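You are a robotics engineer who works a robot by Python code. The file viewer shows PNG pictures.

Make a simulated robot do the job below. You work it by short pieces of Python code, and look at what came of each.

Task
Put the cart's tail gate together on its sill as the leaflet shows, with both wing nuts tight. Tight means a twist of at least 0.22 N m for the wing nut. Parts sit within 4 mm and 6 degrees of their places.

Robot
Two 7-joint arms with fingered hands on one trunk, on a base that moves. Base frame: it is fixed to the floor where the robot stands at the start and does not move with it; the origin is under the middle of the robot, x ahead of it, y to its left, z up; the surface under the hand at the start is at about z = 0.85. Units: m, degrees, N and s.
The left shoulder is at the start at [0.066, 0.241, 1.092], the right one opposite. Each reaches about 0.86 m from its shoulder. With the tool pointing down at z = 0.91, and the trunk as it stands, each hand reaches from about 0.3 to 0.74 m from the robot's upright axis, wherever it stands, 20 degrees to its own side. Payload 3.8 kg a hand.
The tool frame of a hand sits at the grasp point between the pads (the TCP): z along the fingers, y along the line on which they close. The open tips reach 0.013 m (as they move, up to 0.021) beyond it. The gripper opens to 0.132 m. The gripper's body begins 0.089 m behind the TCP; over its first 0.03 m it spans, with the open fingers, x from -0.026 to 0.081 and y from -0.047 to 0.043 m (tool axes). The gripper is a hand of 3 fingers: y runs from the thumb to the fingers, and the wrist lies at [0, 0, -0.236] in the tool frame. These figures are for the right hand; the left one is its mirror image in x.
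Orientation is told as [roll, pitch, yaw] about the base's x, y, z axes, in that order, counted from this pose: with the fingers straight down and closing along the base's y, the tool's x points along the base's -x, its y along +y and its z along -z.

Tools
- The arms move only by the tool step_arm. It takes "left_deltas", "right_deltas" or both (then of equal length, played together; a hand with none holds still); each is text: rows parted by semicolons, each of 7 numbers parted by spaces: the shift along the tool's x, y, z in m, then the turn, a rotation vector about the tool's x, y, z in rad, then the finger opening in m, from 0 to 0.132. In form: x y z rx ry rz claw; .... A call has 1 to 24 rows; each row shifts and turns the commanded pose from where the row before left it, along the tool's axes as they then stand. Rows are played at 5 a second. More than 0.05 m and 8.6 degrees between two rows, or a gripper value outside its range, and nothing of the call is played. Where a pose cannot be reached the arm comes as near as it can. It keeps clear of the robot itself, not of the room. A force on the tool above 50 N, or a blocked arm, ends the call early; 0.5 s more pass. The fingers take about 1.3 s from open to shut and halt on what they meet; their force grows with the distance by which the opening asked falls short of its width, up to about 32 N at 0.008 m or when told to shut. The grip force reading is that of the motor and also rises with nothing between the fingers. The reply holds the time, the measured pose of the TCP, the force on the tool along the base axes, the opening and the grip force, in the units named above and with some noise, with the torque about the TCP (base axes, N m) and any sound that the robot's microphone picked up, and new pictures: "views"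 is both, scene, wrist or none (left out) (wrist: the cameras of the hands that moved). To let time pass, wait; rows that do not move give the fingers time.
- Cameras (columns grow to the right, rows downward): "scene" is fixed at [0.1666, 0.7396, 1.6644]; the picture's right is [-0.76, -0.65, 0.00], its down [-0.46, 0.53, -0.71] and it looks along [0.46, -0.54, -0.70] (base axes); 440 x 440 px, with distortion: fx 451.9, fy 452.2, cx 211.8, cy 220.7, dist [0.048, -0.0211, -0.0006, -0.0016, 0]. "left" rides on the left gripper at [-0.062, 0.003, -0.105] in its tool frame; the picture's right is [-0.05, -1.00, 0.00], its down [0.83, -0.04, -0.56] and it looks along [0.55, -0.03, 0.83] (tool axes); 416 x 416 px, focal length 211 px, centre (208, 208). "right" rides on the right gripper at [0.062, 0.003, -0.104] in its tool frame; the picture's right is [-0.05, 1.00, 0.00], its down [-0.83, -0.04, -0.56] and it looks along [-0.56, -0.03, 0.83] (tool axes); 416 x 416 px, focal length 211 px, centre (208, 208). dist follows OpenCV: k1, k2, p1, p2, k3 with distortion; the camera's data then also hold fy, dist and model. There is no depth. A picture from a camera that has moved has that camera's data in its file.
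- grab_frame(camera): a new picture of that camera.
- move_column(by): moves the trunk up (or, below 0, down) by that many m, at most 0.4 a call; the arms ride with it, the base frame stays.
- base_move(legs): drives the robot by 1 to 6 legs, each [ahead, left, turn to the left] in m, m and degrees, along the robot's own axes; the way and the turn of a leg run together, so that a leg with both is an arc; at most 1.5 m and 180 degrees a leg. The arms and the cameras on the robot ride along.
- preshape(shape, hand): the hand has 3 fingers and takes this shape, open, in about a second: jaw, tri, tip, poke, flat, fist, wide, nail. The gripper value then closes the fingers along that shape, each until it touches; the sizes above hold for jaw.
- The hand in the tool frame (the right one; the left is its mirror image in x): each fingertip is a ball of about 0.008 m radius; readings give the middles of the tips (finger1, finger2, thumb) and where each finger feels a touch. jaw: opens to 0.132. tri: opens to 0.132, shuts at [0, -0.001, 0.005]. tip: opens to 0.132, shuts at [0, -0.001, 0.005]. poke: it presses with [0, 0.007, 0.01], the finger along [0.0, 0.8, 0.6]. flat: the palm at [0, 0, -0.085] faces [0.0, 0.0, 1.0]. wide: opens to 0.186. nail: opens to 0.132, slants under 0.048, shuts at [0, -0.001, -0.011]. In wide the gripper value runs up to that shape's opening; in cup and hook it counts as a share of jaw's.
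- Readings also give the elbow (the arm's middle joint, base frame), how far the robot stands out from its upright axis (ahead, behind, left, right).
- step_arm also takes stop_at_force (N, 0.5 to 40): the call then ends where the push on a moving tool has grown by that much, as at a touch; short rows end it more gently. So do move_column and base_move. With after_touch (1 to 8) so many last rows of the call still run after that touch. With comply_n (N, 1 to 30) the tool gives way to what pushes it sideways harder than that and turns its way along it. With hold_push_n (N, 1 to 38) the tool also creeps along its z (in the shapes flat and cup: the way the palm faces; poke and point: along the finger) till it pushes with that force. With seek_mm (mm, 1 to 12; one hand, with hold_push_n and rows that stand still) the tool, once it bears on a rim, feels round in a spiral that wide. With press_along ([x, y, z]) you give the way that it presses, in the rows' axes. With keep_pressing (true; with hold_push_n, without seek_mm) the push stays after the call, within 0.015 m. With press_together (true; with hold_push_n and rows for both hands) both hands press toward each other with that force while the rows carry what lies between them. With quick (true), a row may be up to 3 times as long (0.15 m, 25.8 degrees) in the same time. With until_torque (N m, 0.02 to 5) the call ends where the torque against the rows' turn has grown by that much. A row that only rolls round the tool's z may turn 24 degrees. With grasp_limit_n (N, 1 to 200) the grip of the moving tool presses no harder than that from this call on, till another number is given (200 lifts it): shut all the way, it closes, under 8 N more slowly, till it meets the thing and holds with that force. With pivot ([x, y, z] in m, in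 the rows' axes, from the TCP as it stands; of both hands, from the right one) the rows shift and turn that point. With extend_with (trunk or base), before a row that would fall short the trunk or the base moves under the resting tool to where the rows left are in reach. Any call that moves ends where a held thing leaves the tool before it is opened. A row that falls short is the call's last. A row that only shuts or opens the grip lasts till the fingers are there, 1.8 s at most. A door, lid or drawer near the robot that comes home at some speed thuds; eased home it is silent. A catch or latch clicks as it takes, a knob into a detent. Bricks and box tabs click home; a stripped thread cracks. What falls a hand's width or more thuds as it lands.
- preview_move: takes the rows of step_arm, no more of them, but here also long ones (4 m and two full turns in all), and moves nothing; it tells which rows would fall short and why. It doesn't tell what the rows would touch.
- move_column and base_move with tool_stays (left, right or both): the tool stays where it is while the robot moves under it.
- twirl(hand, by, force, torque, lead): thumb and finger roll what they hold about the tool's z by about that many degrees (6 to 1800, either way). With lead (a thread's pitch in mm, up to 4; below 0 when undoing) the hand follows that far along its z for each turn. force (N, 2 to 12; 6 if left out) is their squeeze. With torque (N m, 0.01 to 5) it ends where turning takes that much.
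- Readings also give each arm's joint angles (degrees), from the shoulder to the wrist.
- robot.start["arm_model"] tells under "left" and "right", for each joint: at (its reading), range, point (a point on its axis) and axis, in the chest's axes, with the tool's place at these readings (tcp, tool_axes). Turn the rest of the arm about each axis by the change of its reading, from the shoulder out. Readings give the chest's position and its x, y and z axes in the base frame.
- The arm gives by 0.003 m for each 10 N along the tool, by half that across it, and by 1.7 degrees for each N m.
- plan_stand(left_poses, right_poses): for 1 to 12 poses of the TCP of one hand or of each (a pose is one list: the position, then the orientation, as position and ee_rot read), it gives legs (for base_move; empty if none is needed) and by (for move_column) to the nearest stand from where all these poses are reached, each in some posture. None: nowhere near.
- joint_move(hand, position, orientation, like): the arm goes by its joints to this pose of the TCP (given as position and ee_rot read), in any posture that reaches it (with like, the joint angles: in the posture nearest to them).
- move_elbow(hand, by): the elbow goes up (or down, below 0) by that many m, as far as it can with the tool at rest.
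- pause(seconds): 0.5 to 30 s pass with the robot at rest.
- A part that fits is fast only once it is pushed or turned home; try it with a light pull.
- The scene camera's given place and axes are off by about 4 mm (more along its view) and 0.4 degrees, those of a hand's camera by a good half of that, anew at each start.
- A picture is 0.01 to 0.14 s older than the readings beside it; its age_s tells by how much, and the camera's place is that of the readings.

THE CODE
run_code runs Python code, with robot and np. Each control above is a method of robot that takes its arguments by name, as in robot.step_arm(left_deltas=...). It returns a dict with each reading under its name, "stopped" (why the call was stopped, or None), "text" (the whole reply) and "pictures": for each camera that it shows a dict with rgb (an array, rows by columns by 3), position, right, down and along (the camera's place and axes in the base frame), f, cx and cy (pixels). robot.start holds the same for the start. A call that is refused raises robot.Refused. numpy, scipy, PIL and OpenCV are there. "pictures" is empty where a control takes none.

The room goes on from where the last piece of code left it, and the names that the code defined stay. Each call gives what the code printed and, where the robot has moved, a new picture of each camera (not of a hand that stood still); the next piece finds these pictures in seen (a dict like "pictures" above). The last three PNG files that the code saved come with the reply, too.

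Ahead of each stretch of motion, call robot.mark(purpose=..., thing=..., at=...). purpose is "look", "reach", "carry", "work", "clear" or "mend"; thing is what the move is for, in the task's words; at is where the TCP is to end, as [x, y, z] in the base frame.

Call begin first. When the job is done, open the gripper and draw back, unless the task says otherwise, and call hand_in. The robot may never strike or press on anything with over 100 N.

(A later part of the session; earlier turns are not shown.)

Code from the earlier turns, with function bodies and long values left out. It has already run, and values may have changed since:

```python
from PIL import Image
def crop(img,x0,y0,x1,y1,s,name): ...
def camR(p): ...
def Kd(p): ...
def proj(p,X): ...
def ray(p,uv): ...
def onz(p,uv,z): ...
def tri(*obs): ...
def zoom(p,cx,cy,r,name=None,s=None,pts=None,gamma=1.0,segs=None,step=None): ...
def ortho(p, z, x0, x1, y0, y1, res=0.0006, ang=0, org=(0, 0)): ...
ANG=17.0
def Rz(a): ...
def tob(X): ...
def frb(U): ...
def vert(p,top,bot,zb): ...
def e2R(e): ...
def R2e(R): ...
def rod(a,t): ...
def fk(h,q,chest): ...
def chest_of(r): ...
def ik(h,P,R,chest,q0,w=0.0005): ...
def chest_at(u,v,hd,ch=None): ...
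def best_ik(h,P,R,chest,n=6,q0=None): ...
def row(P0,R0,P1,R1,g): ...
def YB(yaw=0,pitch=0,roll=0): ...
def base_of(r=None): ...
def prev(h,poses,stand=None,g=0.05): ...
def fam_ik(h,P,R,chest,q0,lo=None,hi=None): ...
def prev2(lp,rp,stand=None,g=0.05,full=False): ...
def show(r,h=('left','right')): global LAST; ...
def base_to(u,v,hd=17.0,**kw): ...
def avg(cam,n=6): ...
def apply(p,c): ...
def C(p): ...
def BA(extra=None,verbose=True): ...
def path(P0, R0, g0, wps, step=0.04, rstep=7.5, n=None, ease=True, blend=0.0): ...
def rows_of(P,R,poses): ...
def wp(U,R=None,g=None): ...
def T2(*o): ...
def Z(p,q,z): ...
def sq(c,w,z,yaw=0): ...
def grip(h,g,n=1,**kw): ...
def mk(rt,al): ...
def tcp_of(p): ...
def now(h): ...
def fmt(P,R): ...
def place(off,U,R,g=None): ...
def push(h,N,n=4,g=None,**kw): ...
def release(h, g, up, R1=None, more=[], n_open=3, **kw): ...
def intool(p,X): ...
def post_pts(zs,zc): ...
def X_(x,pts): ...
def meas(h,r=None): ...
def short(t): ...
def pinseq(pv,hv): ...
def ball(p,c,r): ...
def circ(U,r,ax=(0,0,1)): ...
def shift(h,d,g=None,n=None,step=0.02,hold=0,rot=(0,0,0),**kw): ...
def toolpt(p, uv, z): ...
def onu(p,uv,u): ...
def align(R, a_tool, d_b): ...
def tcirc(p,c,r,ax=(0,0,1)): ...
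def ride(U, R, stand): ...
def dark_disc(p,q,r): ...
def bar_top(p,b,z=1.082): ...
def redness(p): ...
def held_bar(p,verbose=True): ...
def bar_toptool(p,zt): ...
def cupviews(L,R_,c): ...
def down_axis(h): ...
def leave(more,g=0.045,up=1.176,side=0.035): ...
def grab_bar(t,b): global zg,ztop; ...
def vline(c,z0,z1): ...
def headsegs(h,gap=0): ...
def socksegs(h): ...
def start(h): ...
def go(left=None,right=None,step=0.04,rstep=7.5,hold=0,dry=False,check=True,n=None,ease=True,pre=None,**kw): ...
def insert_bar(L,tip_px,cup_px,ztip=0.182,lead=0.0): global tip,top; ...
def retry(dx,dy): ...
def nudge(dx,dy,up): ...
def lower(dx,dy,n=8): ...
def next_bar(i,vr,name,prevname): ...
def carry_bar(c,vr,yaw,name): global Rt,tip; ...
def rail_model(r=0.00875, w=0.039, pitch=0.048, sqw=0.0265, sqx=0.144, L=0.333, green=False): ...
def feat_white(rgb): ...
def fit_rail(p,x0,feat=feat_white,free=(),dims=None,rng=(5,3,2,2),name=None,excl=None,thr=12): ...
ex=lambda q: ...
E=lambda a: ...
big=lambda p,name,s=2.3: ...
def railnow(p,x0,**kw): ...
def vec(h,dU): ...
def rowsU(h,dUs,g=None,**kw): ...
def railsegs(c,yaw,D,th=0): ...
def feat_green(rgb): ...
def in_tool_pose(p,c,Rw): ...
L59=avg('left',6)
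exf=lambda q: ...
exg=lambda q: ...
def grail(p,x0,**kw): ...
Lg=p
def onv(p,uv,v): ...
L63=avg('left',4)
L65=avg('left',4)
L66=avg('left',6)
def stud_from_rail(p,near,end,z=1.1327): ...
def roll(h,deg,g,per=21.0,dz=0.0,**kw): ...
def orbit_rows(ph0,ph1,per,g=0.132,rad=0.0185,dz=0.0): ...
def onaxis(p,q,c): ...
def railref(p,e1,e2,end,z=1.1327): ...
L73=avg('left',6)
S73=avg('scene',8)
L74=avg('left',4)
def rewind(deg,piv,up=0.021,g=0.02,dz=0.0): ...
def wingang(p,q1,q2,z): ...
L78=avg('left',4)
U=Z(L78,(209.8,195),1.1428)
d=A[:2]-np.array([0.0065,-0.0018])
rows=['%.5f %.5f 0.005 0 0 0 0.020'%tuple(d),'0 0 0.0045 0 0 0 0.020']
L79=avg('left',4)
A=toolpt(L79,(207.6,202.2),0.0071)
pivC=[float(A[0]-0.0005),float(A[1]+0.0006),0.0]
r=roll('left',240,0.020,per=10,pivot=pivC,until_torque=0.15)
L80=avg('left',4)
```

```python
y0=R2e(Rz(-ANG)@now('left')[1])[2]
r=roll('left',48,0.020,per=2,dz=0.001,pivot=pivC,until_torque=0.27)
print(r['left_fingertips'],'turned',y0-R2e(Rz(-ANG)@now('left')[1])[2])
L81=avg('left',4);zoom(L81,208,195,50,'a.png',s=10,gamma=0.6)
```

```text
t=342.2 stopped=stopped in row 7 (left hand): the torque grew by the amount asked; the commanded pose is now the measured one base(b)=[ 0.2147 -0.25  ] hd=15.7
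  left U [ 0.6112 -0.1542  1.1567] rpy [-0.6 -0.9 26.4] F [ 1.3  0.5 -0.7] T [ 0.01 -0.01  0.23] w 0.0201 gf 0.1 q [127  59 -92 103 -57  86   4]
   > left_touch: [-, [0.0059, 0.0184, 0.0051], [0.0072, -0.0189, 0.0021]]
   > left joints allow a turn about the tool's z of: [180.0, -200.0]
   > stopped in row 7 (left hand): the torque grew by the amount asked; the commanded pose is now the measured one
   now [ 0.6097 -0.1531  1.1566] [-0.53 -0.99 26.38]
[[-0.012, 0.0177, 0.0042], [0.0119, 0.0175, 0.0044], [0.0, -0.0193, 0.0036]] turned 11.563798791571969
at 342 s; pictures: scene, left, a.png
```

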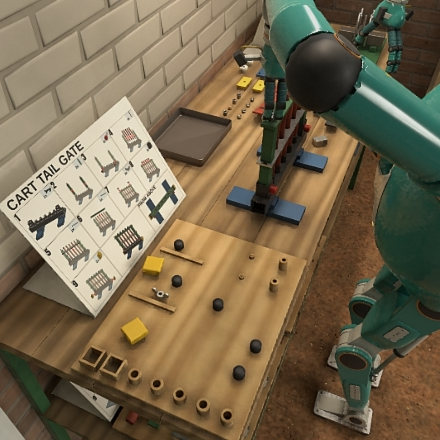

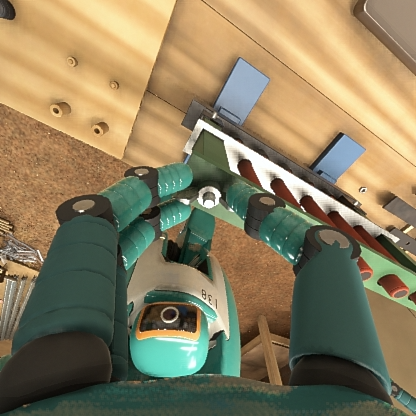

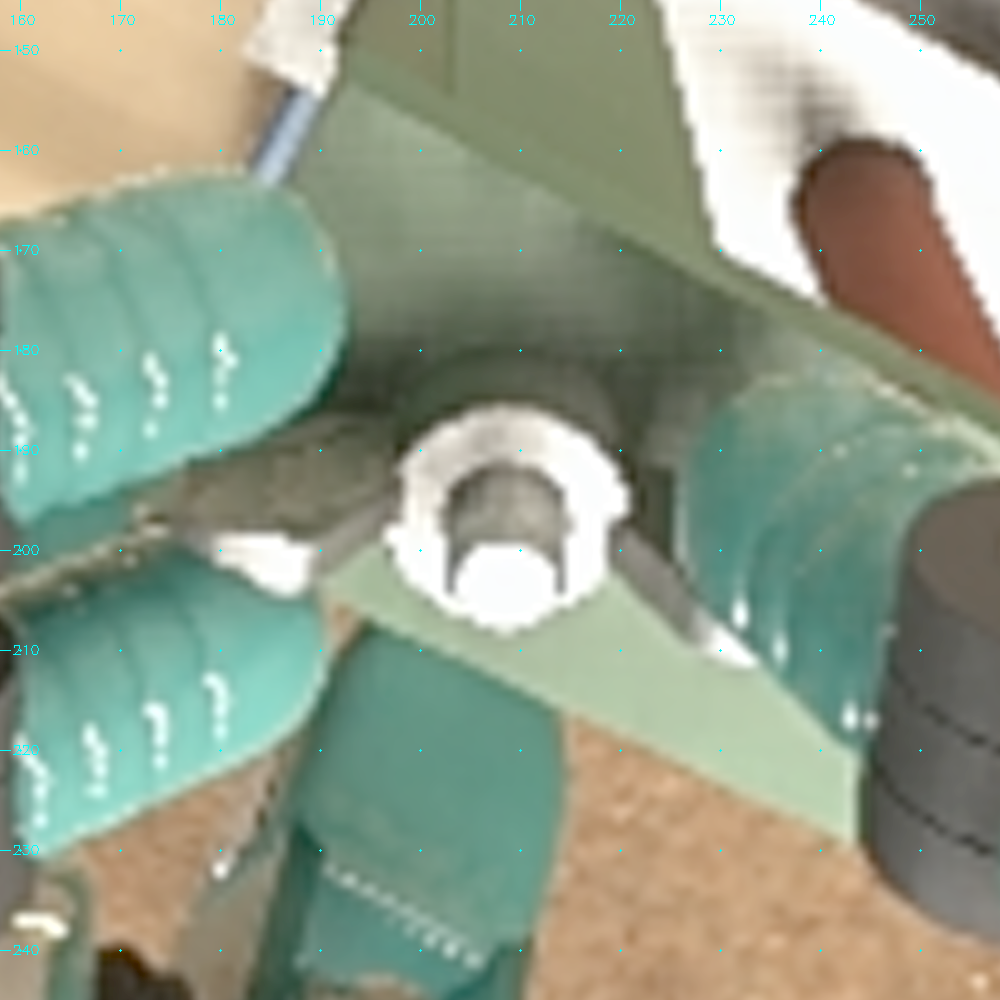

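```python
def wingb(p,q1,q2,z=1.1505):
    a=Z(p,q1,z);b=Z(p,q2,z);return np.degrees(np.arctan2(b[1]-a[1],b[0]-a[0]))%180
print(wingb(L79,(181,203.5),(231.5,219)),wingb(L80,(181,204),(232,215)),wingb(L81,(184,200.7),(231,209.7)))
rows=['0 0 0 0 0 %.5f 0.02'%np.radians(1.0)]*2+['0 0 0 0 0 0 0.02']*2
r=robot.step_arm(left_deltas='; '.join(rows),pivot=pivC);show(r,'left')
L82=avg('left',4);zoom(L82,208,195,50,'a.png',s=10,gamma=0.6)
```

```text
17.078214954673044 116.18597501307289 106.28586763100856
t=343.2 stopped=None base(b)=[ 0.2147 -0.25  ] hd=15.7
  left U [ 0.6107 -0.1536  1.1596] rpy [-0.5 -1.3 24.6] F [ 1.4 -0.1 -7.7] T [0.05 0.   0.32] w 0.0188 gf 0.1 q [128  59 -92 103 -57  86   3]
   > left_mean force: [1.56, 0.79, -7.83]
   > left_touch: [-, [0.0056, 0.0185, 0.0059], [0.006, -0.0184, 0.0054]]
   > right_mean force: [-0.13, 0.08, 0.44]
   > left joints allow a turn about the tool's z of: [180.0, -200.0]
at 343 s; pictures: scene, a.png
```

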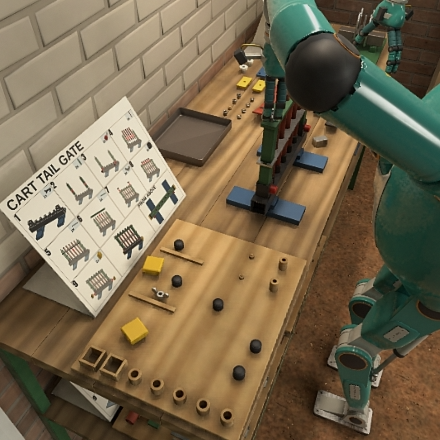

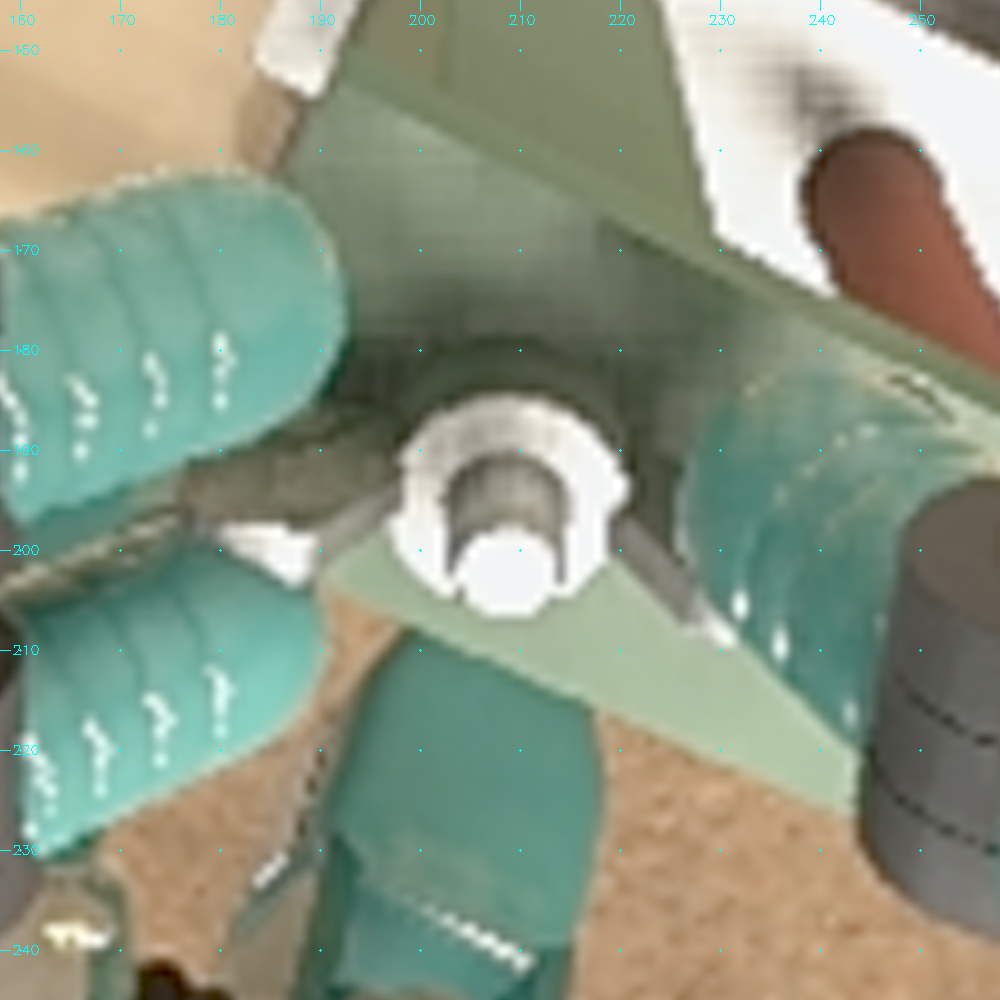

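```python
zb=0.8615
b1=Z(Lg,(20,197.6),zb);b2=Z(Lg,(62,198.8),zb);print(b1,b2)
print('top edge',onv(Lg,(13.8,202.4),b1[1]),onv(Lg,(55,204),b2[1]))
h=onv(Lg,(55,204),b2[1])[2];print('far top edge',Z(Lg,(20,213),h),Z(Lg,(50,214.3),h))
print('nut',Z(Lg,(95,186.6),zb+0.0095),Z(Lg,(99,169.6),zb))
print('L59',Z(L59,(101,173),zb+0.0095),Z(L59,(80,191.3),zb),Z(L59,(171,195),zb))
print(wingb(Lg,(66,192),(95,186.6),0.8795))
q=proj(C(L63),frb([0.7137,0.1806,0.872]))[0];zoom(L63,round(q[0]),round(q[1]),18,'a.png',s=26)
q=proj(C(L80),frb([0.7137,0.1806,0.872]))[0];print(q)
q=proj(C(L74),frb([0.7137,0.1806,0.872]))[0];print(q)
q=proj(C(L66),frb([0.7137,0.1806,0.872]))[0];zoom(L66,round(q[0]),round(q[1]),22,'b.png',s=22)
im=ortho(C(S73),0.872,0.65,0.79,0.10,0.24,0.00015,ANG);Image.fromarray(im).save('c.png')
```

```text
[0.7774 0.1984 0.8615] [0.7465 0.1978 0.8615]
top edge [0.777  0.1984 0.8681] [0.7474 0.1978 0.8686]
far top edge [0.7761 0.2073 0.8686] [0.7543 0.2073 0.8686]
nut [0.7138 0.1807 0.871 ] [0.7133 0.1728 0.8615]
L59 [0.7134 0.1782 0.871 ] [0.7388 0.1996 0.8615] [0.6668 0.1994 0.8615]
14.138486782489792
[  -1.0997 -247.8969]
[305.1889 235.5898]
at 343 s; pictures: a.png, b.png, c.png
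```

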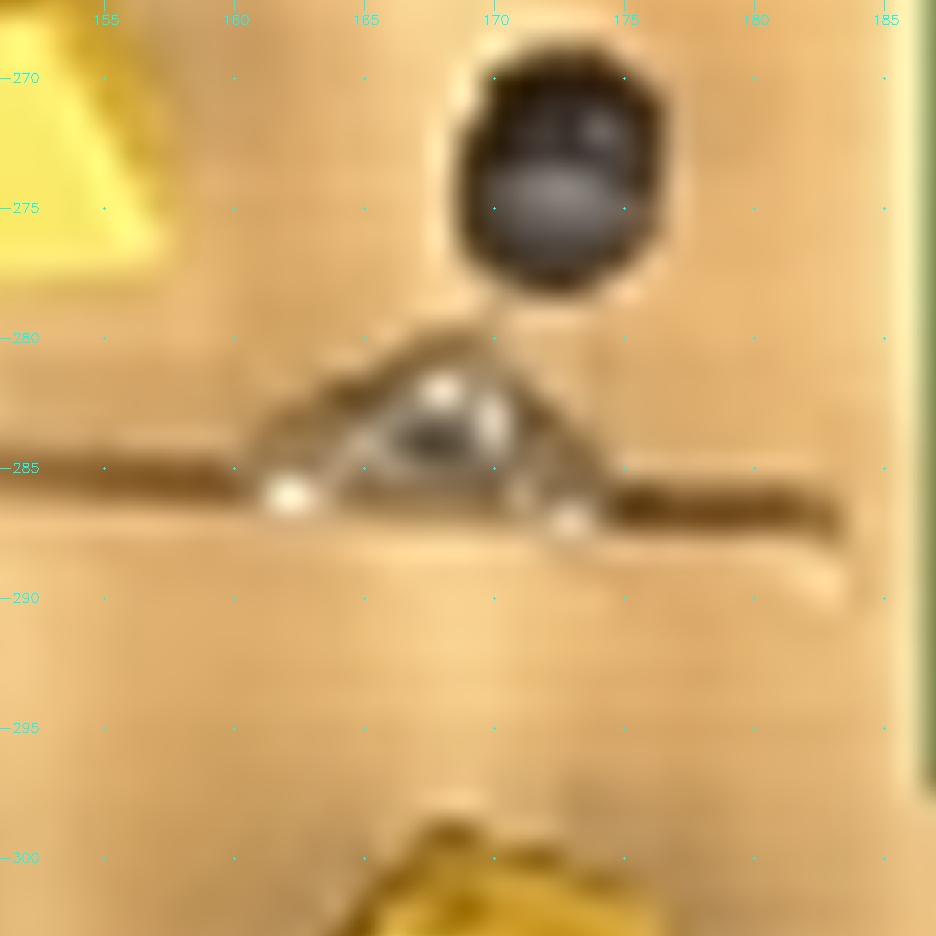

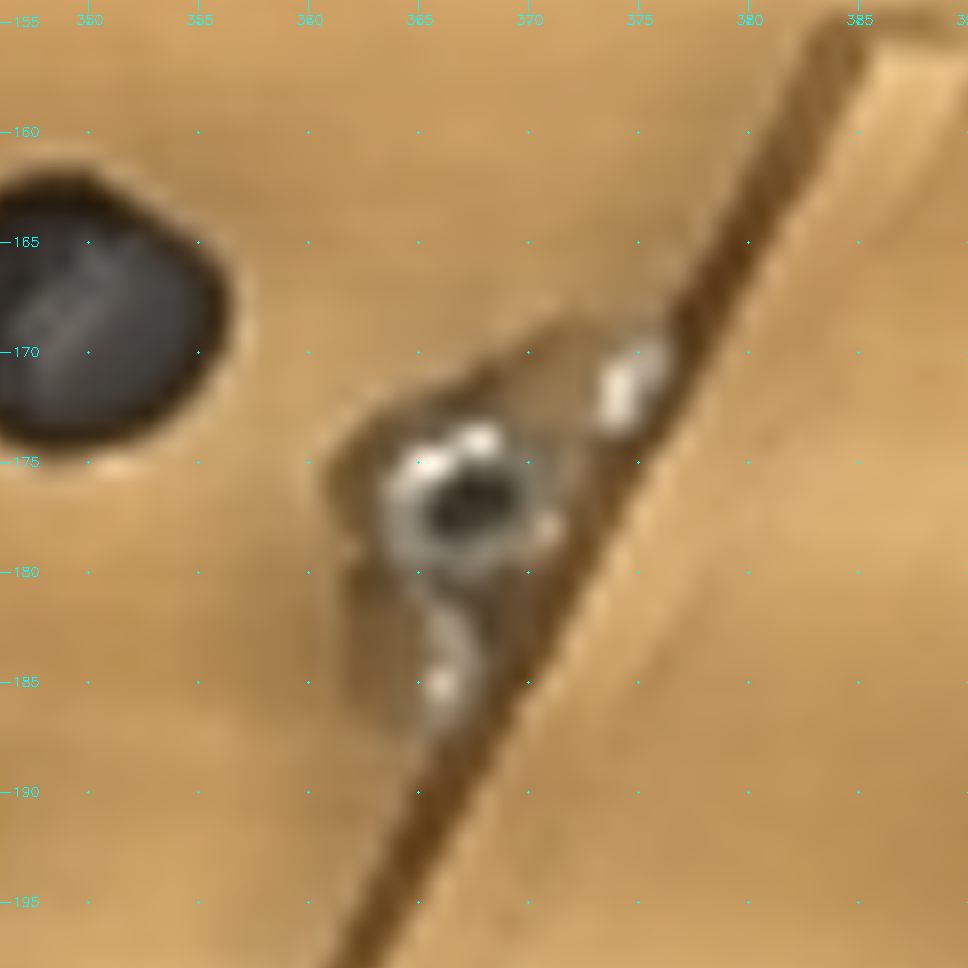

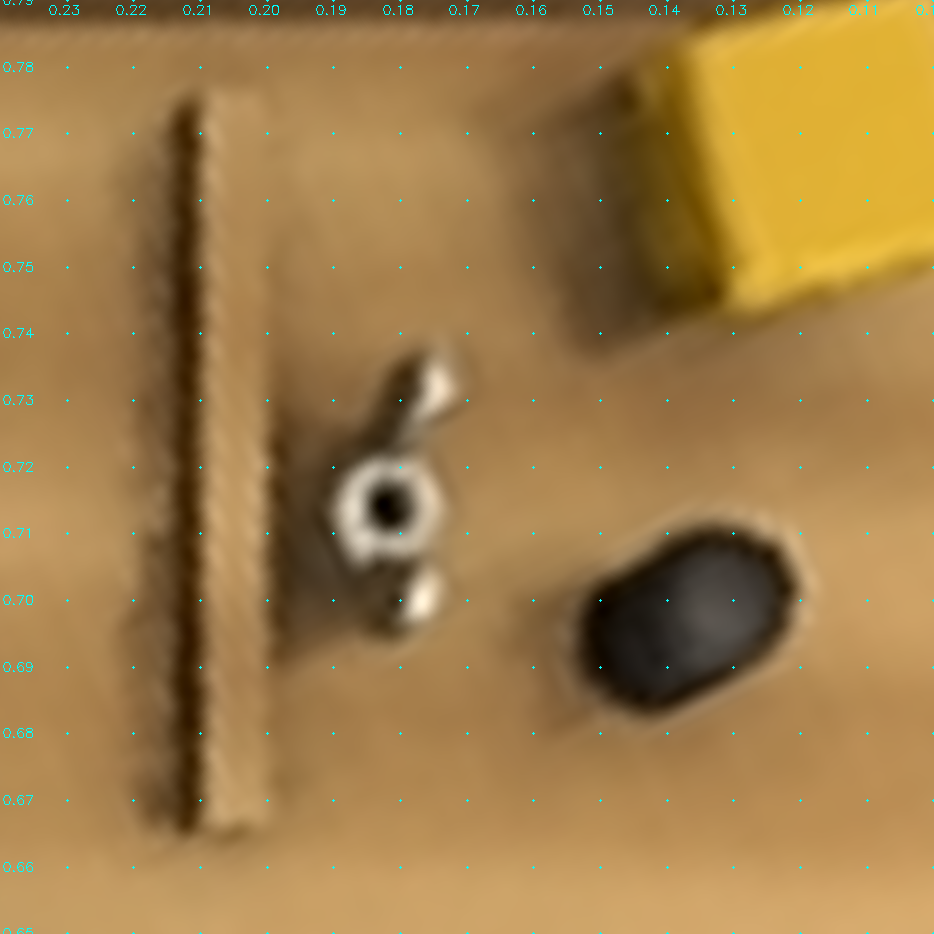

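```python
def toolx(p,uv,x):
    P,R=tcp_of(p);o,v=ray(C(p),uv);o=R.T@(o-P);v=R.T@v;return o+v*(x-o[0])/v[0]
zoom(L65,150,195,70,'a.png',s=7)
zoom(L73,140,195,70,'b.png',s=7)
for x in(-0.019,-0.021,-0.023):
    print(x,'g=.009',toolx(L65,(156,172.5),x),toolx(L65,(96,203.5),x),'g=.02',toolx(L73,(140,172),x),toolx(L73,(85,204),x))
```

```text
-0.019 g=.009 [-0.019   0.0253 -0.0086] [-0.019   0.0413 -0.0377] g=.02 [-0.019   0.0329 -0.0089] [-0.019   0.045  -0.0383]
-0.021 g=.009 [-0.021   0.0243 -0.0129] [-0.021   0.0395 -0.0406] g=.02 [-0.021   0.0315 -0.0132] [-0.021   0.043  -0.0412]
-0.023 g=.009 [-0.023   0.0232 -0.0172] [-0.023   0.0378 -0.0436] g=.02 [-0.023   0.0301 -0.0175] [-0.023   0.0411 -0.0442]
at 343 s; pictures: a.png, b.png
```

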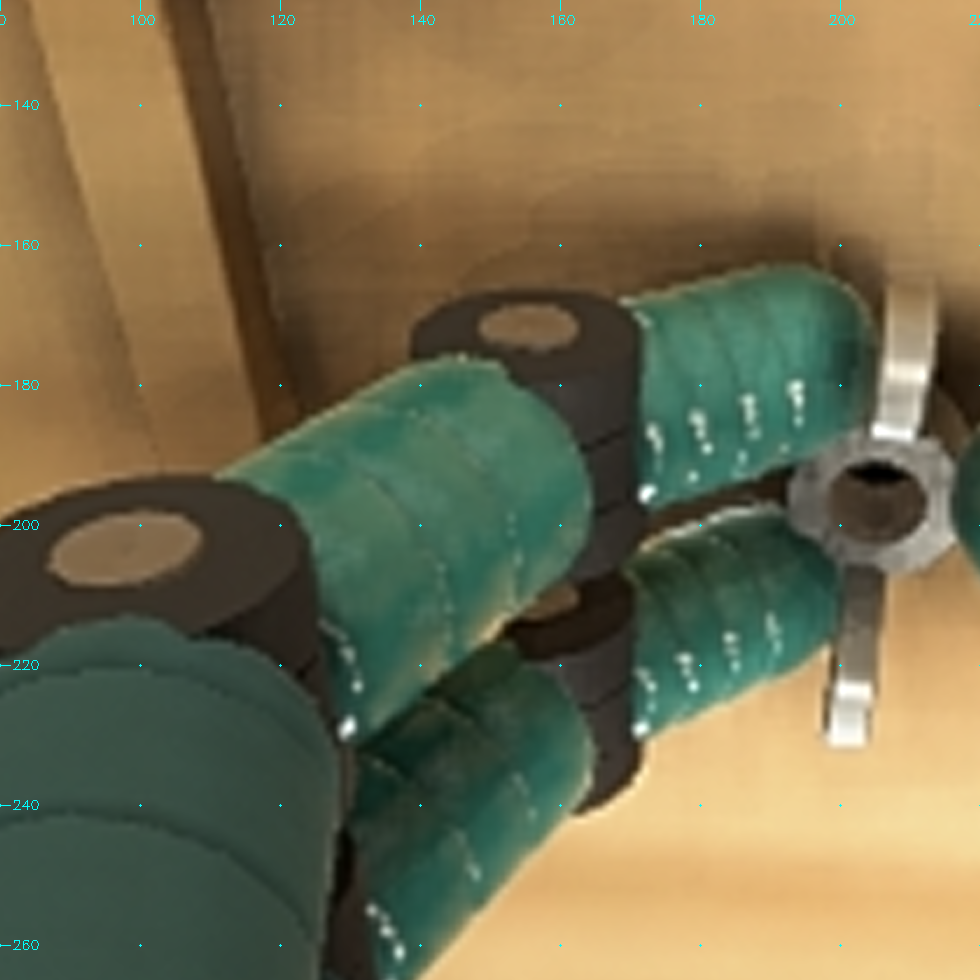

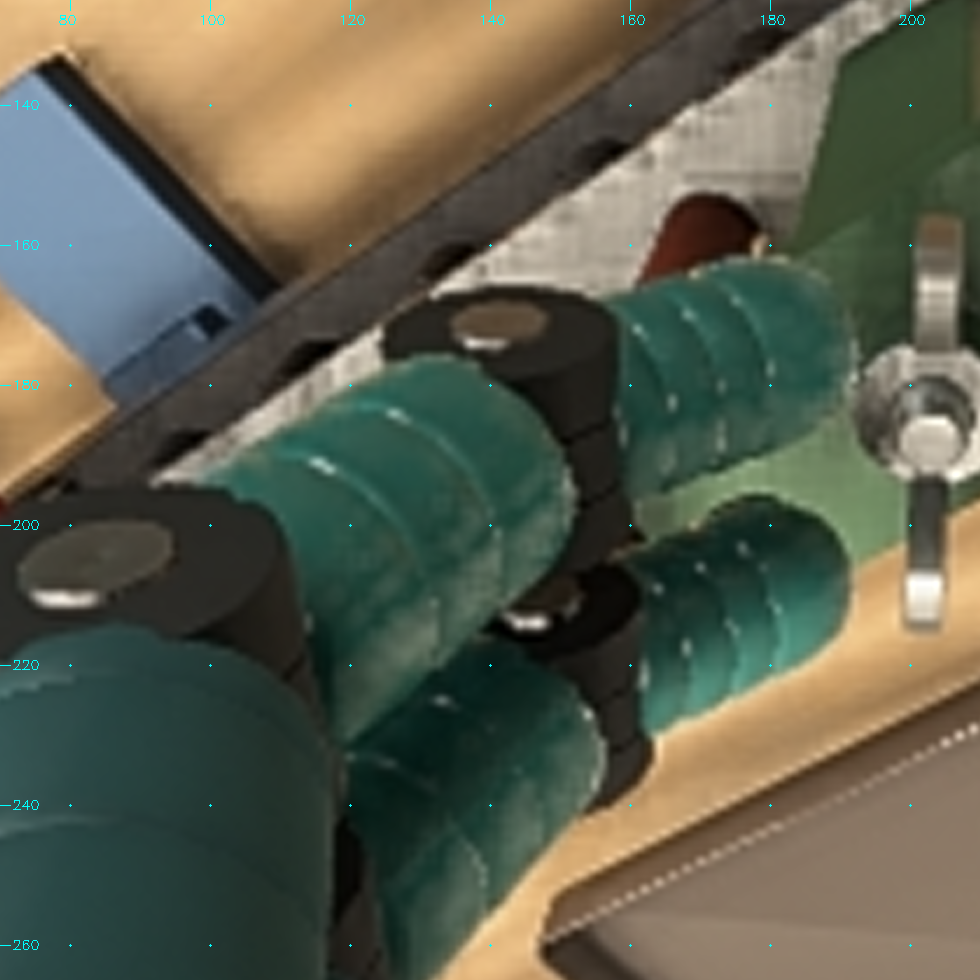

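```python
print('top right',T2((S73,(125.2,96.5)),(L66,(206.3,358.5))))
print('bottom right',T2((S73,(186,194)),(L66,(210,206.5))))
print('bottom left',Z(S73,(94.5,316.5),0.856))
P,R=now('left');U=tob(P);print(fmt(P,R))
offn2=np.array([0.0008,0.0031,0.0])
W=[wp([0.63,-0.12,1.19],YB(22),0.016),wp([0.68,0.06,1.12],YB(8),0.014),wp([0.711,0.168,0.99],YB(-3),0.014),place(offn2,[0.7137,0.1805,0.900],YB(-4.5),0.014)]
pl=go(left=W,step=0.045,dry=True)
```

```text
top right (array([ 0.9638, -0.1412,  1.1145]), [array([-0.1, -0.3]), array([ 0.2, -0.5])])
bottom right (array([ 0.8151, -0.1423,  0.8586]), [array([-0.1, -0.1]), array([ 0. , -0.2])])
bottom left [0.8164 0.2794 0.856 ]
[ 0.6107 -0.1545  1.1583] [-0.55 -1.32 24.51]
13 rows; preview: every row is in reach
at 343 s; pictures: scene
```

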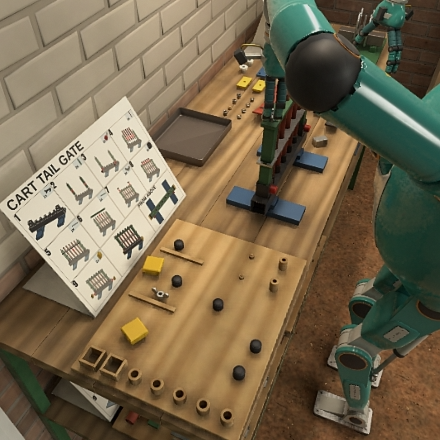

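```python
robot.mark(purpose="clear",thing="wing nut",at=[float(a) for a in frb([0.611,-0.154,1.178])])
rows=['0 0 0 0 0 %.5f 0.02'%np.radians(-4.0),'0 0 -0.006 0 0 0 0.02','0 0 -0.012 0 0 0 0.02']
r=robot.step_arm(left_deltas='; '.join(rows),pivot=pivC);show(r,'left')
L83=avg('left',4)
robot.mark(purpose="reach",thing="wing nut",at=[float(a) for a in frb([0.714,0.177,0.878])])
r=go(left=W,step=0.045,hold=1)
L84=avg('left',6);print(r['left_fingertips'])
zoom(L83,208,185,50,'a.png',s=10,gamma=0.6);big(L84,'b.png');zoom(L84,200,175,40,'c.png',s=12)
```

```text
t=344.9 stopped=None base(b)=[ 0.2147 -0.25  ] hd=15.7
  left U [ 0.6107 -0.1543  1.1746] rpy [-1.1 -1.4 27.9] F [ 0.1  0.7 -0.5] T [ 0.01 -0.    0.02] w 0.0208 gf 0.0 q [129  59 -91 102 -56  88   5]
   > left joints allow a turn about the tool's z of: [190.0, -200.0]
t=348.7 stopped=None base(b)=[ 0.2147 -0.25  ] hd=15.7
  left U [0.7086 0.1786 0.9011] rpy [ 0.1  0.5 -4.1] F [-0.9 -0.1  0. ] T [-0.02 -0.   -0.02] w 0.0131 gf 0.0 q [  89   77 -101   80  -74   67  -76]
   > left joints allow a turn about the tool's z of: [90.0, -260.0]
   now left [0.7085 0.1789 0.9016] [ 0.12  0.29 -4.1 ] err mm [-5.8  1.6  1.6]
[[-0.0116, 0.0157, 0.0061], [0.012, 0.0152, 0.0054], [0.0004, -0.0156, 0.0037]]
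at 349 s; pictures: scene, left, a.png, b.png, c.png
```

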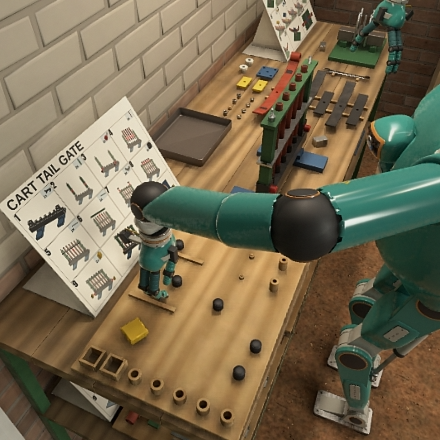

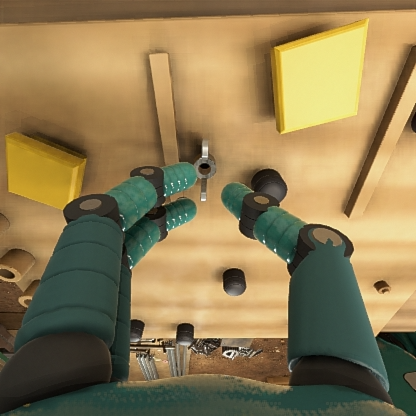

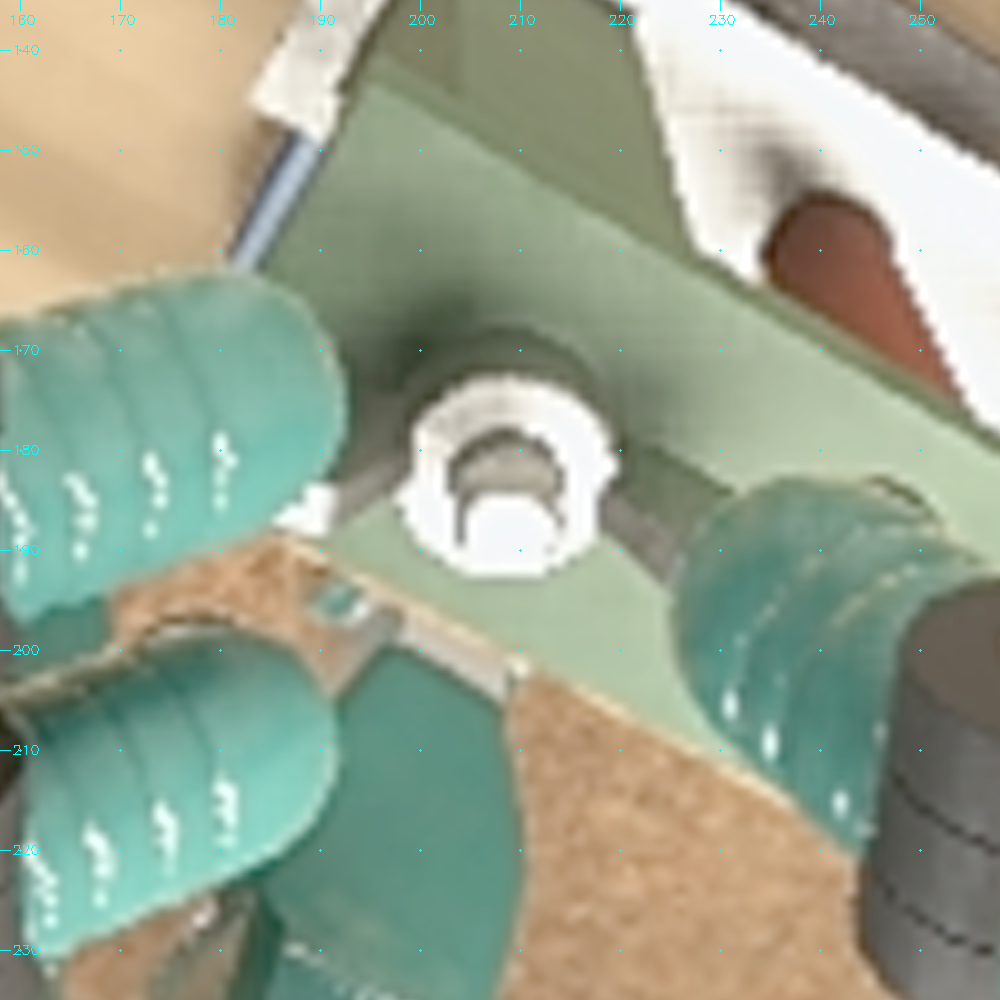

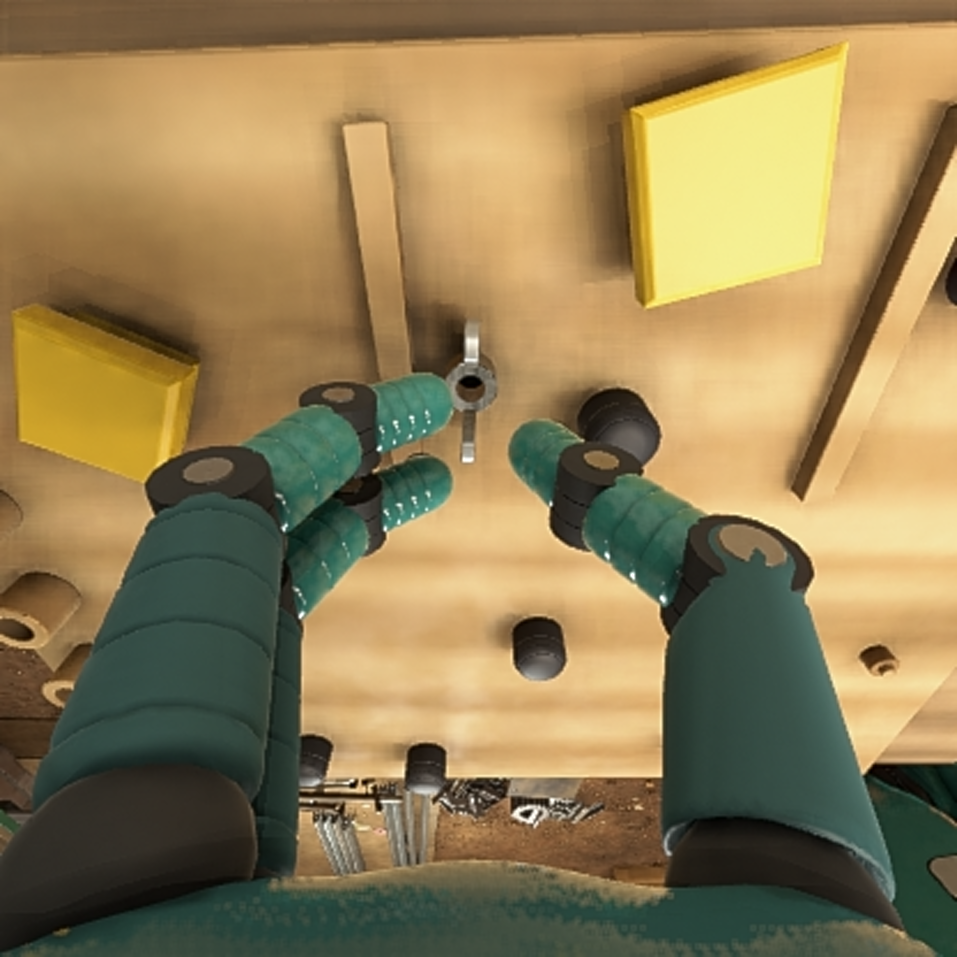

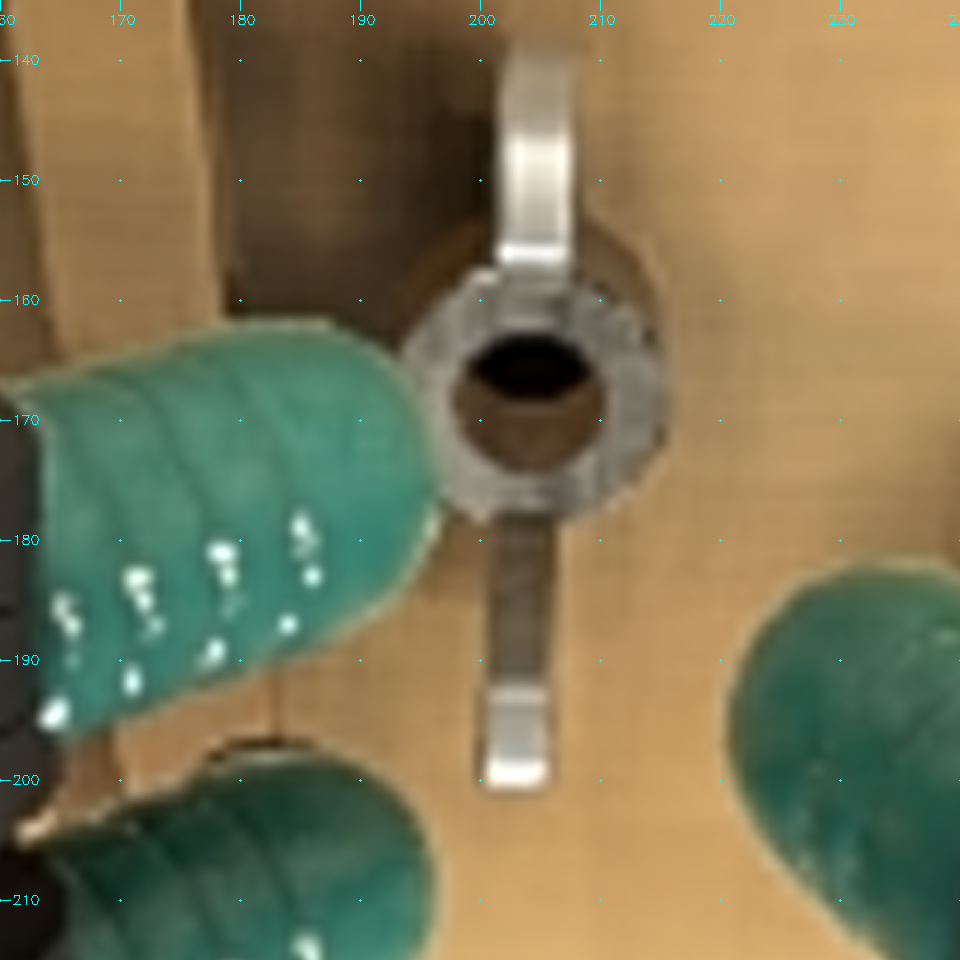

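```python
U=Z(L84,(204.2,168.2),0.871);A=intool(L84,U);print(U,A,wingang(L84,(204.7,148),(203,196),A[2]-0.0085))
print('strip edge',intool(L84,Z(L84,(178.3,160),0.8686)),intool(L84,Z(L84,(176,137),0.8686)))
d=A[:2]-np.array([0.0010,0.0034])
rows=['%.5f %.5f 0.008 0 0 0 0.014'%tuple(d),'0 0 0.008 0 0 0 0.014']
r=robot.step_arm(left_deltas='; '.join(rows));show(r,'left')
p=avg('left',4);print(fmt(*tcp_of(p)));zoom(p,205,192,40,'c.png',s=12)
```

```text
[0.7141 0.1806 0.871 ] [-0.0056  0.0021  0.0306] (np.float64(179.52619177865617), array([-0.0055,  0.0022,  0.0221]))
strip edge [-0.0096  0.0197  0.033 ] [-0.0248  0.0207  0.0329]
t=349.5 stopped=None base(b)=[ 0.2147 -0.25  ] hd=15.7
  left U [0.7151 0.1781 0.8846] rpy [ 0.1  0.5 -4.1] F [0.2 0.1 0.5] T [ 0.01 -0.07  0.02] w 0.0131 gf 0.0 q [  87   75 -101   78  -73   66  -77]
   > left joints allow a turn about the tool's z of: [90.0, -260.0]
[0.7148 0.1771 0.8849] [ 0.11  0.47 -4.14]
at 349 s; pictures: scene, left, c.png
```

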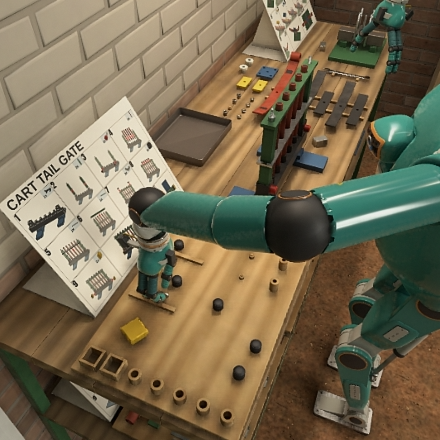

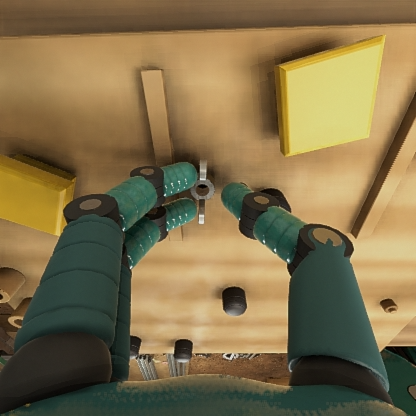

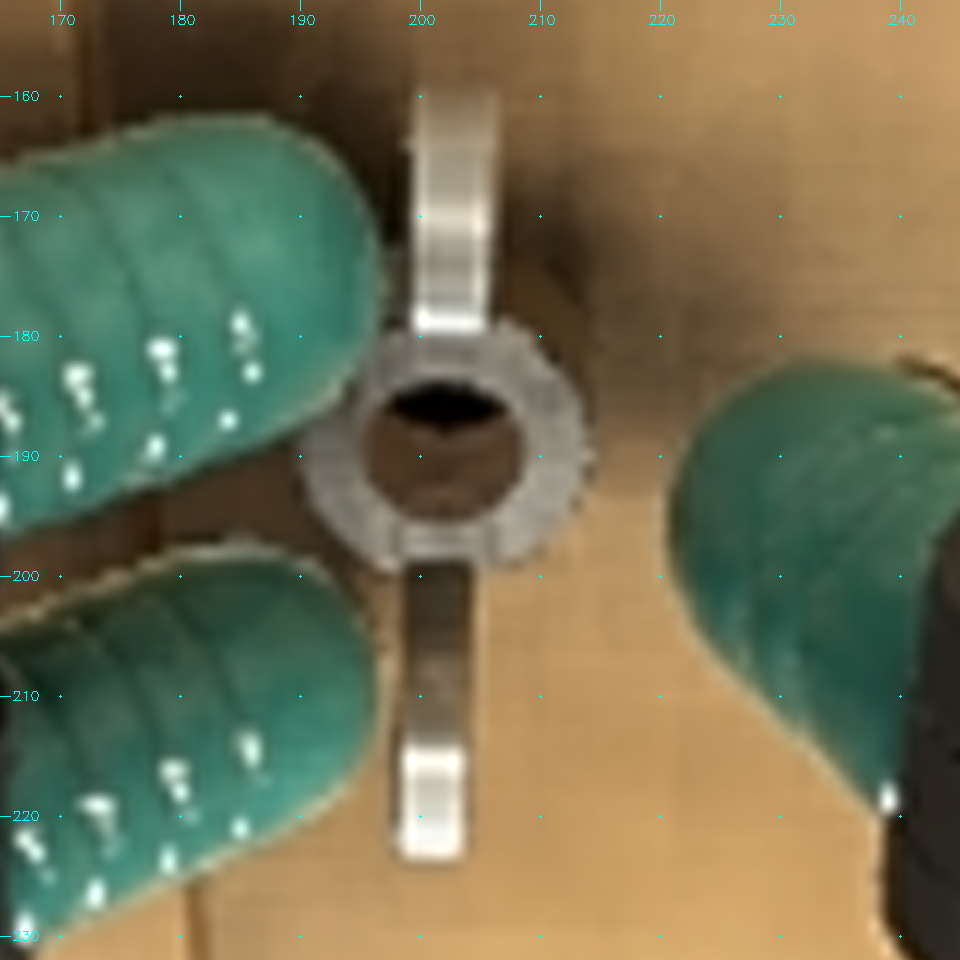

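```python
U=Z(p,(202,189.7),0.871);t=intool(p,U);print(U,t)
r=shift('left',[t[0]-0.0012,-0.0007,0.0085],n=4,stop_at_force=2.5)
r=grip('left',0.0,n=3,grasp_limit_n=6)
print(r.get('left_touch'))
L85=avg('left',4);print(fmt(*tcp_of(L85)));zoom(L85,208,198,40,'b.png',s=12)
```

```text
[0.7131 0.1802 0.871 ] [0.0018 0.0029 0.0139]
t=351.0 stopped=stopped in row 4 (left hand): the force on the tool changed by as much as was asked; the commanded pose now lies on the row's line, as far along as the tool got base(b)=[ 0.2147 -0.25  ] hd=15.7
  left U [0.716  0.1761 0.8818] rpy [ 0.1  0.5 -4.1] F [0.6 0.5 0.3] T [-0.   -0.01  0.02] w 0.013 gf 0.1 q [  87   74 -101   77  -74   66  -77]
   > left joints allow a turn about the tool's z of: [90.0, -260.0]
   > stopped in row 4 (left hand): the force on the tool changed by as much as was asked; the commanded pose now lies on the row's line, as far along as the tool got
   now [0.7149 0.1767 0.8834] [ 0.17  0.37 -4.07]
t=352.3 stopped=None base(b)=[ 0.2147 -0.25  ] hd=15.7
  left U [0.7174 0.1768 0.8847] rpy [ 0.4  0.  -4.1] F [ 0.5  0.2 -0.9] T [ 0.04  0.01 -0.03] w 0.0001 gf 5.8 q [  87   75 -101   78  -74   65  -76]
   > left_mean force: [-0.17, -0.1, 0.4]
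   > left_touch: [[-0.0103, -0.0004, 0.0072], [0.01, 0.0011, 0.0066], [0.0001, -0.0075, 0.0139]]
   > right_mean force: [0.12, 0.05, -0.05]
   > left joints allow a turn about the tool's z of: [90.0, -260.0]
   tips [[-0.0119, 0.0055, 0.0039], [0.0124, 0.0056, 0.0039], [0.0002, -0.0066, 0.0035]]
[[-0.0103, -0.0004, 0.0072], [0.01, 0.0011, 0.0066], [0.0001, -0.0075, 0.0139]]
[0.7171 0.1764 0.8853] [ 0.34 -0.1  -4.12]
at 352 s; pictures: scene, left, b.png
```

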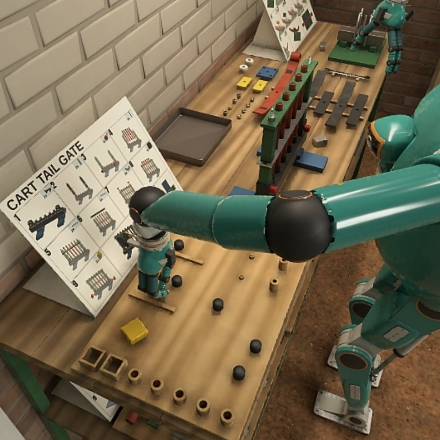

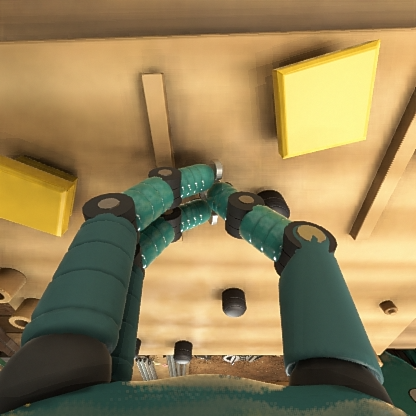

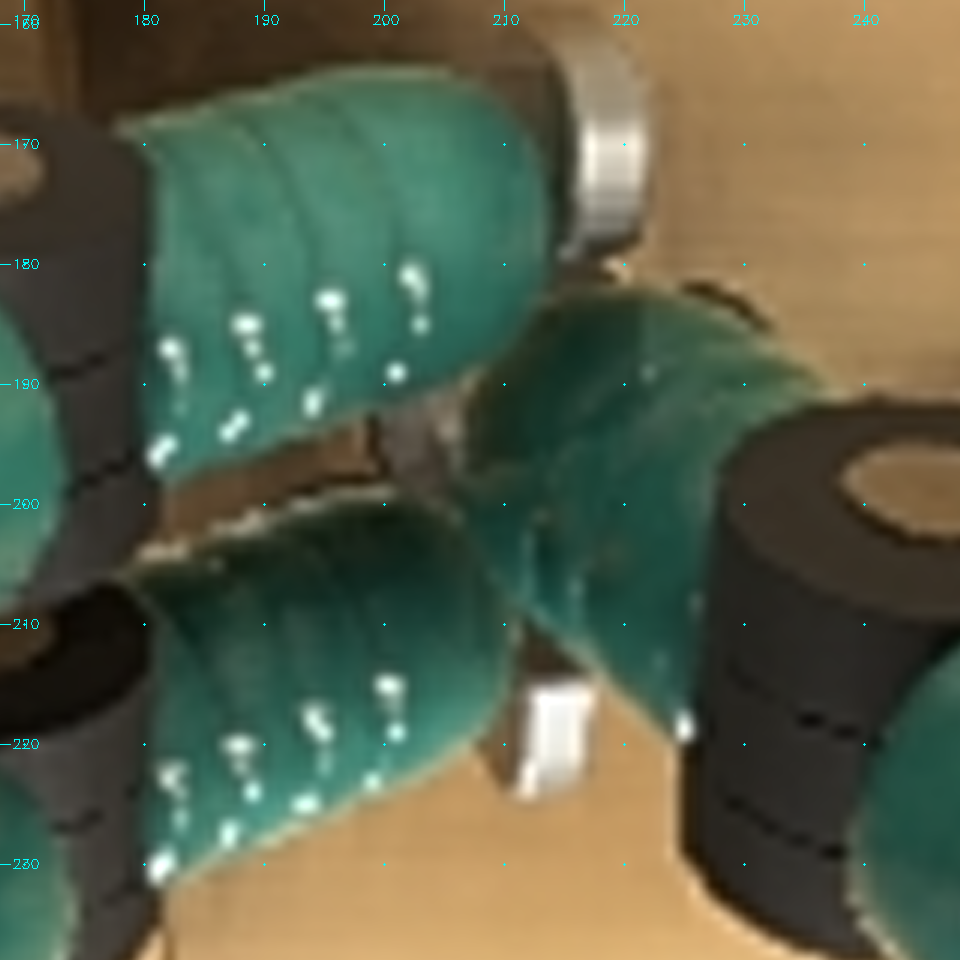

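```python
robot.mark(purpose="mend",thing="wing nut",at=[float(a) for a in frb([0.715,0.175,0.877])])
r=grip('left',0.016,n=3)
L86=avg('left',4);print(fmt(*tcp_of(L86)));zoom(L86,205,192,40,'b.png',s=12)
```

```text
t=353.7 stopped=None base(b)=[ 0.2147 -0.25  ] hd=15.7
  left U [0.7175 0.1769 0.8847] rpy [ 0.4  0.1 -4.1] F [-0.4  0.3 -0.1] T [ 0.01 -0.    0.04] w 0.0157 gf 0.1 q [  87   75 -101   78  -74   65  -76]
   > left_mean force: [-0.14, -0.06, -0.11]
   > right_mean force: [0.02, 0.05, 0.03]
   > left joints allow a turn about the tool's z of: [90.0, -260.0]
   tips [[-0.0118, 0.015, 0.0056], [0.0122, 0.0167, 0.0051], [-0.0004, -0.0166, 0.0041]]
[0.7172 0.1765 0.8854] [ 0.34 -0.09 -4.12]
at 354 s; pictures: scene, left, b.png
```

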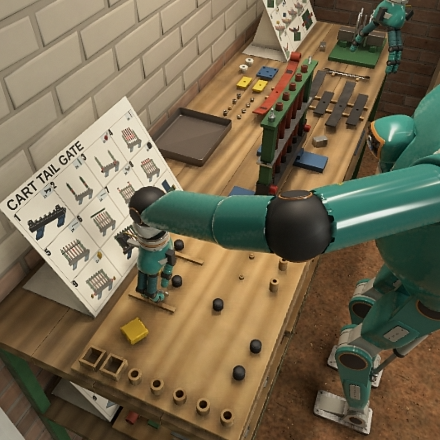

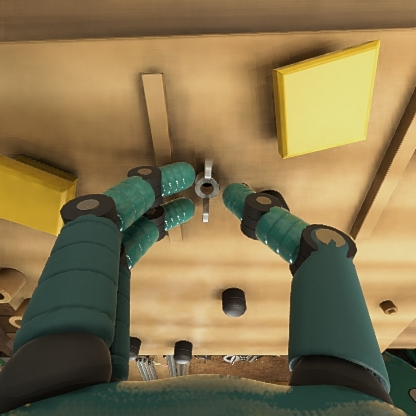

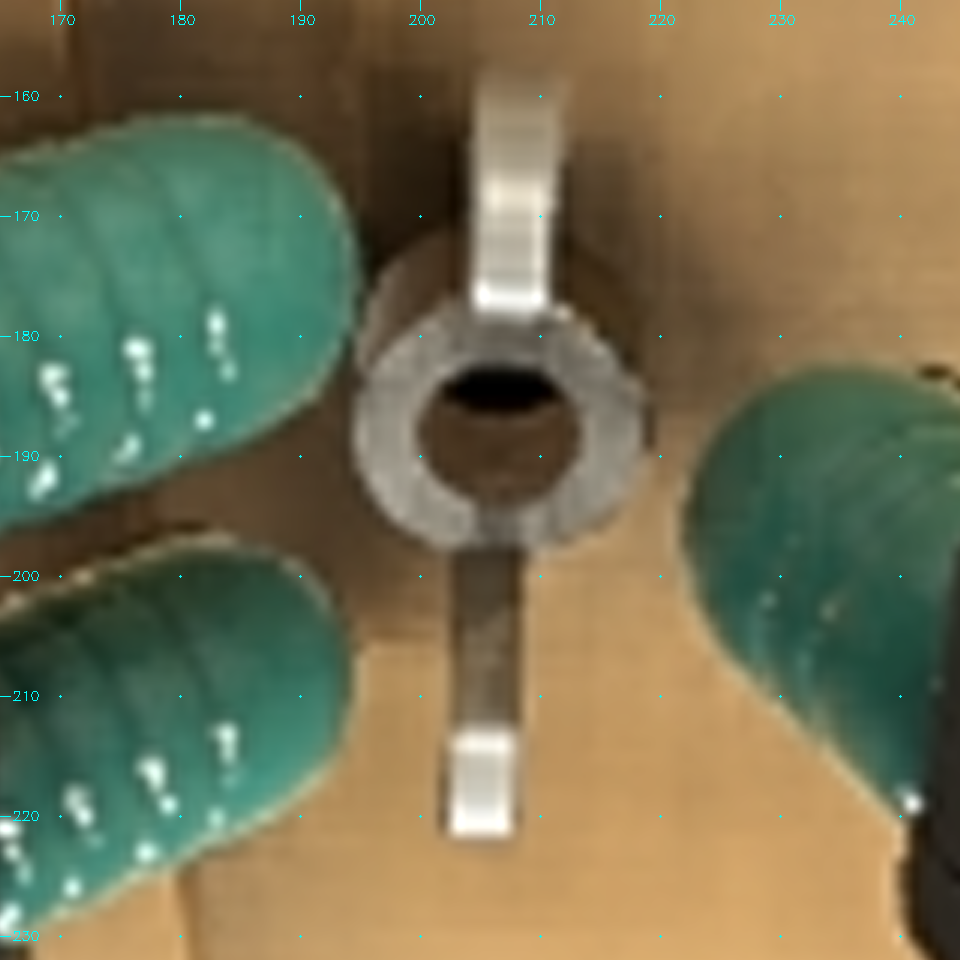

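```python
U=Z(L86,(206.6,187.7),0.871);t=intool(L86,U);print(U,t)
print('strip edge',intool(L86,Z(L86,(172,165),0.8686)))
rows=['%.5f %.5f 0.002 0 0 0 0.016'%(t[0]-0.0010,t[1]-0.0040),'0 0 0.0035 0 0 0 0.016','0 0 0.0028 0 0 0 0.016']
r=robot.step_arm(left_deltas='; '.join(rows));show(r,'left')
p=avg('left',4);print(fmt(*tcp_of(p)));zoom(p,205,195,40,'c.png',s=12)
```

```text
[0.7168 0.1767 0.871 ] [0.0004 0.     0.0144]
strip edge [-0.0125  0.0215  0.0169]
t=354.6 stopped=None base(b)=[ 0.2147 -0.25  ] hd=15.7
  left U [0.7165 0.1729 0.877 ] rpy [ 0.4  0.1 -4.1] F [-0.6 -0.8  0.3] T [-0.    0.02  0.01] w 0.0159 gf 0.1 q [  86   74 -101   78  -74   65  -76]
   > left_touch: [-, [0.0111, 0.023, 0.0071], -]
   > left joints allow a turn about the tool's z of: [90.0, -260.0]
[0.7161 0.1727 0.8779] [ 0.42 -0.04 -4.09]
at 355 s; pictures: scene, left, c.png
```

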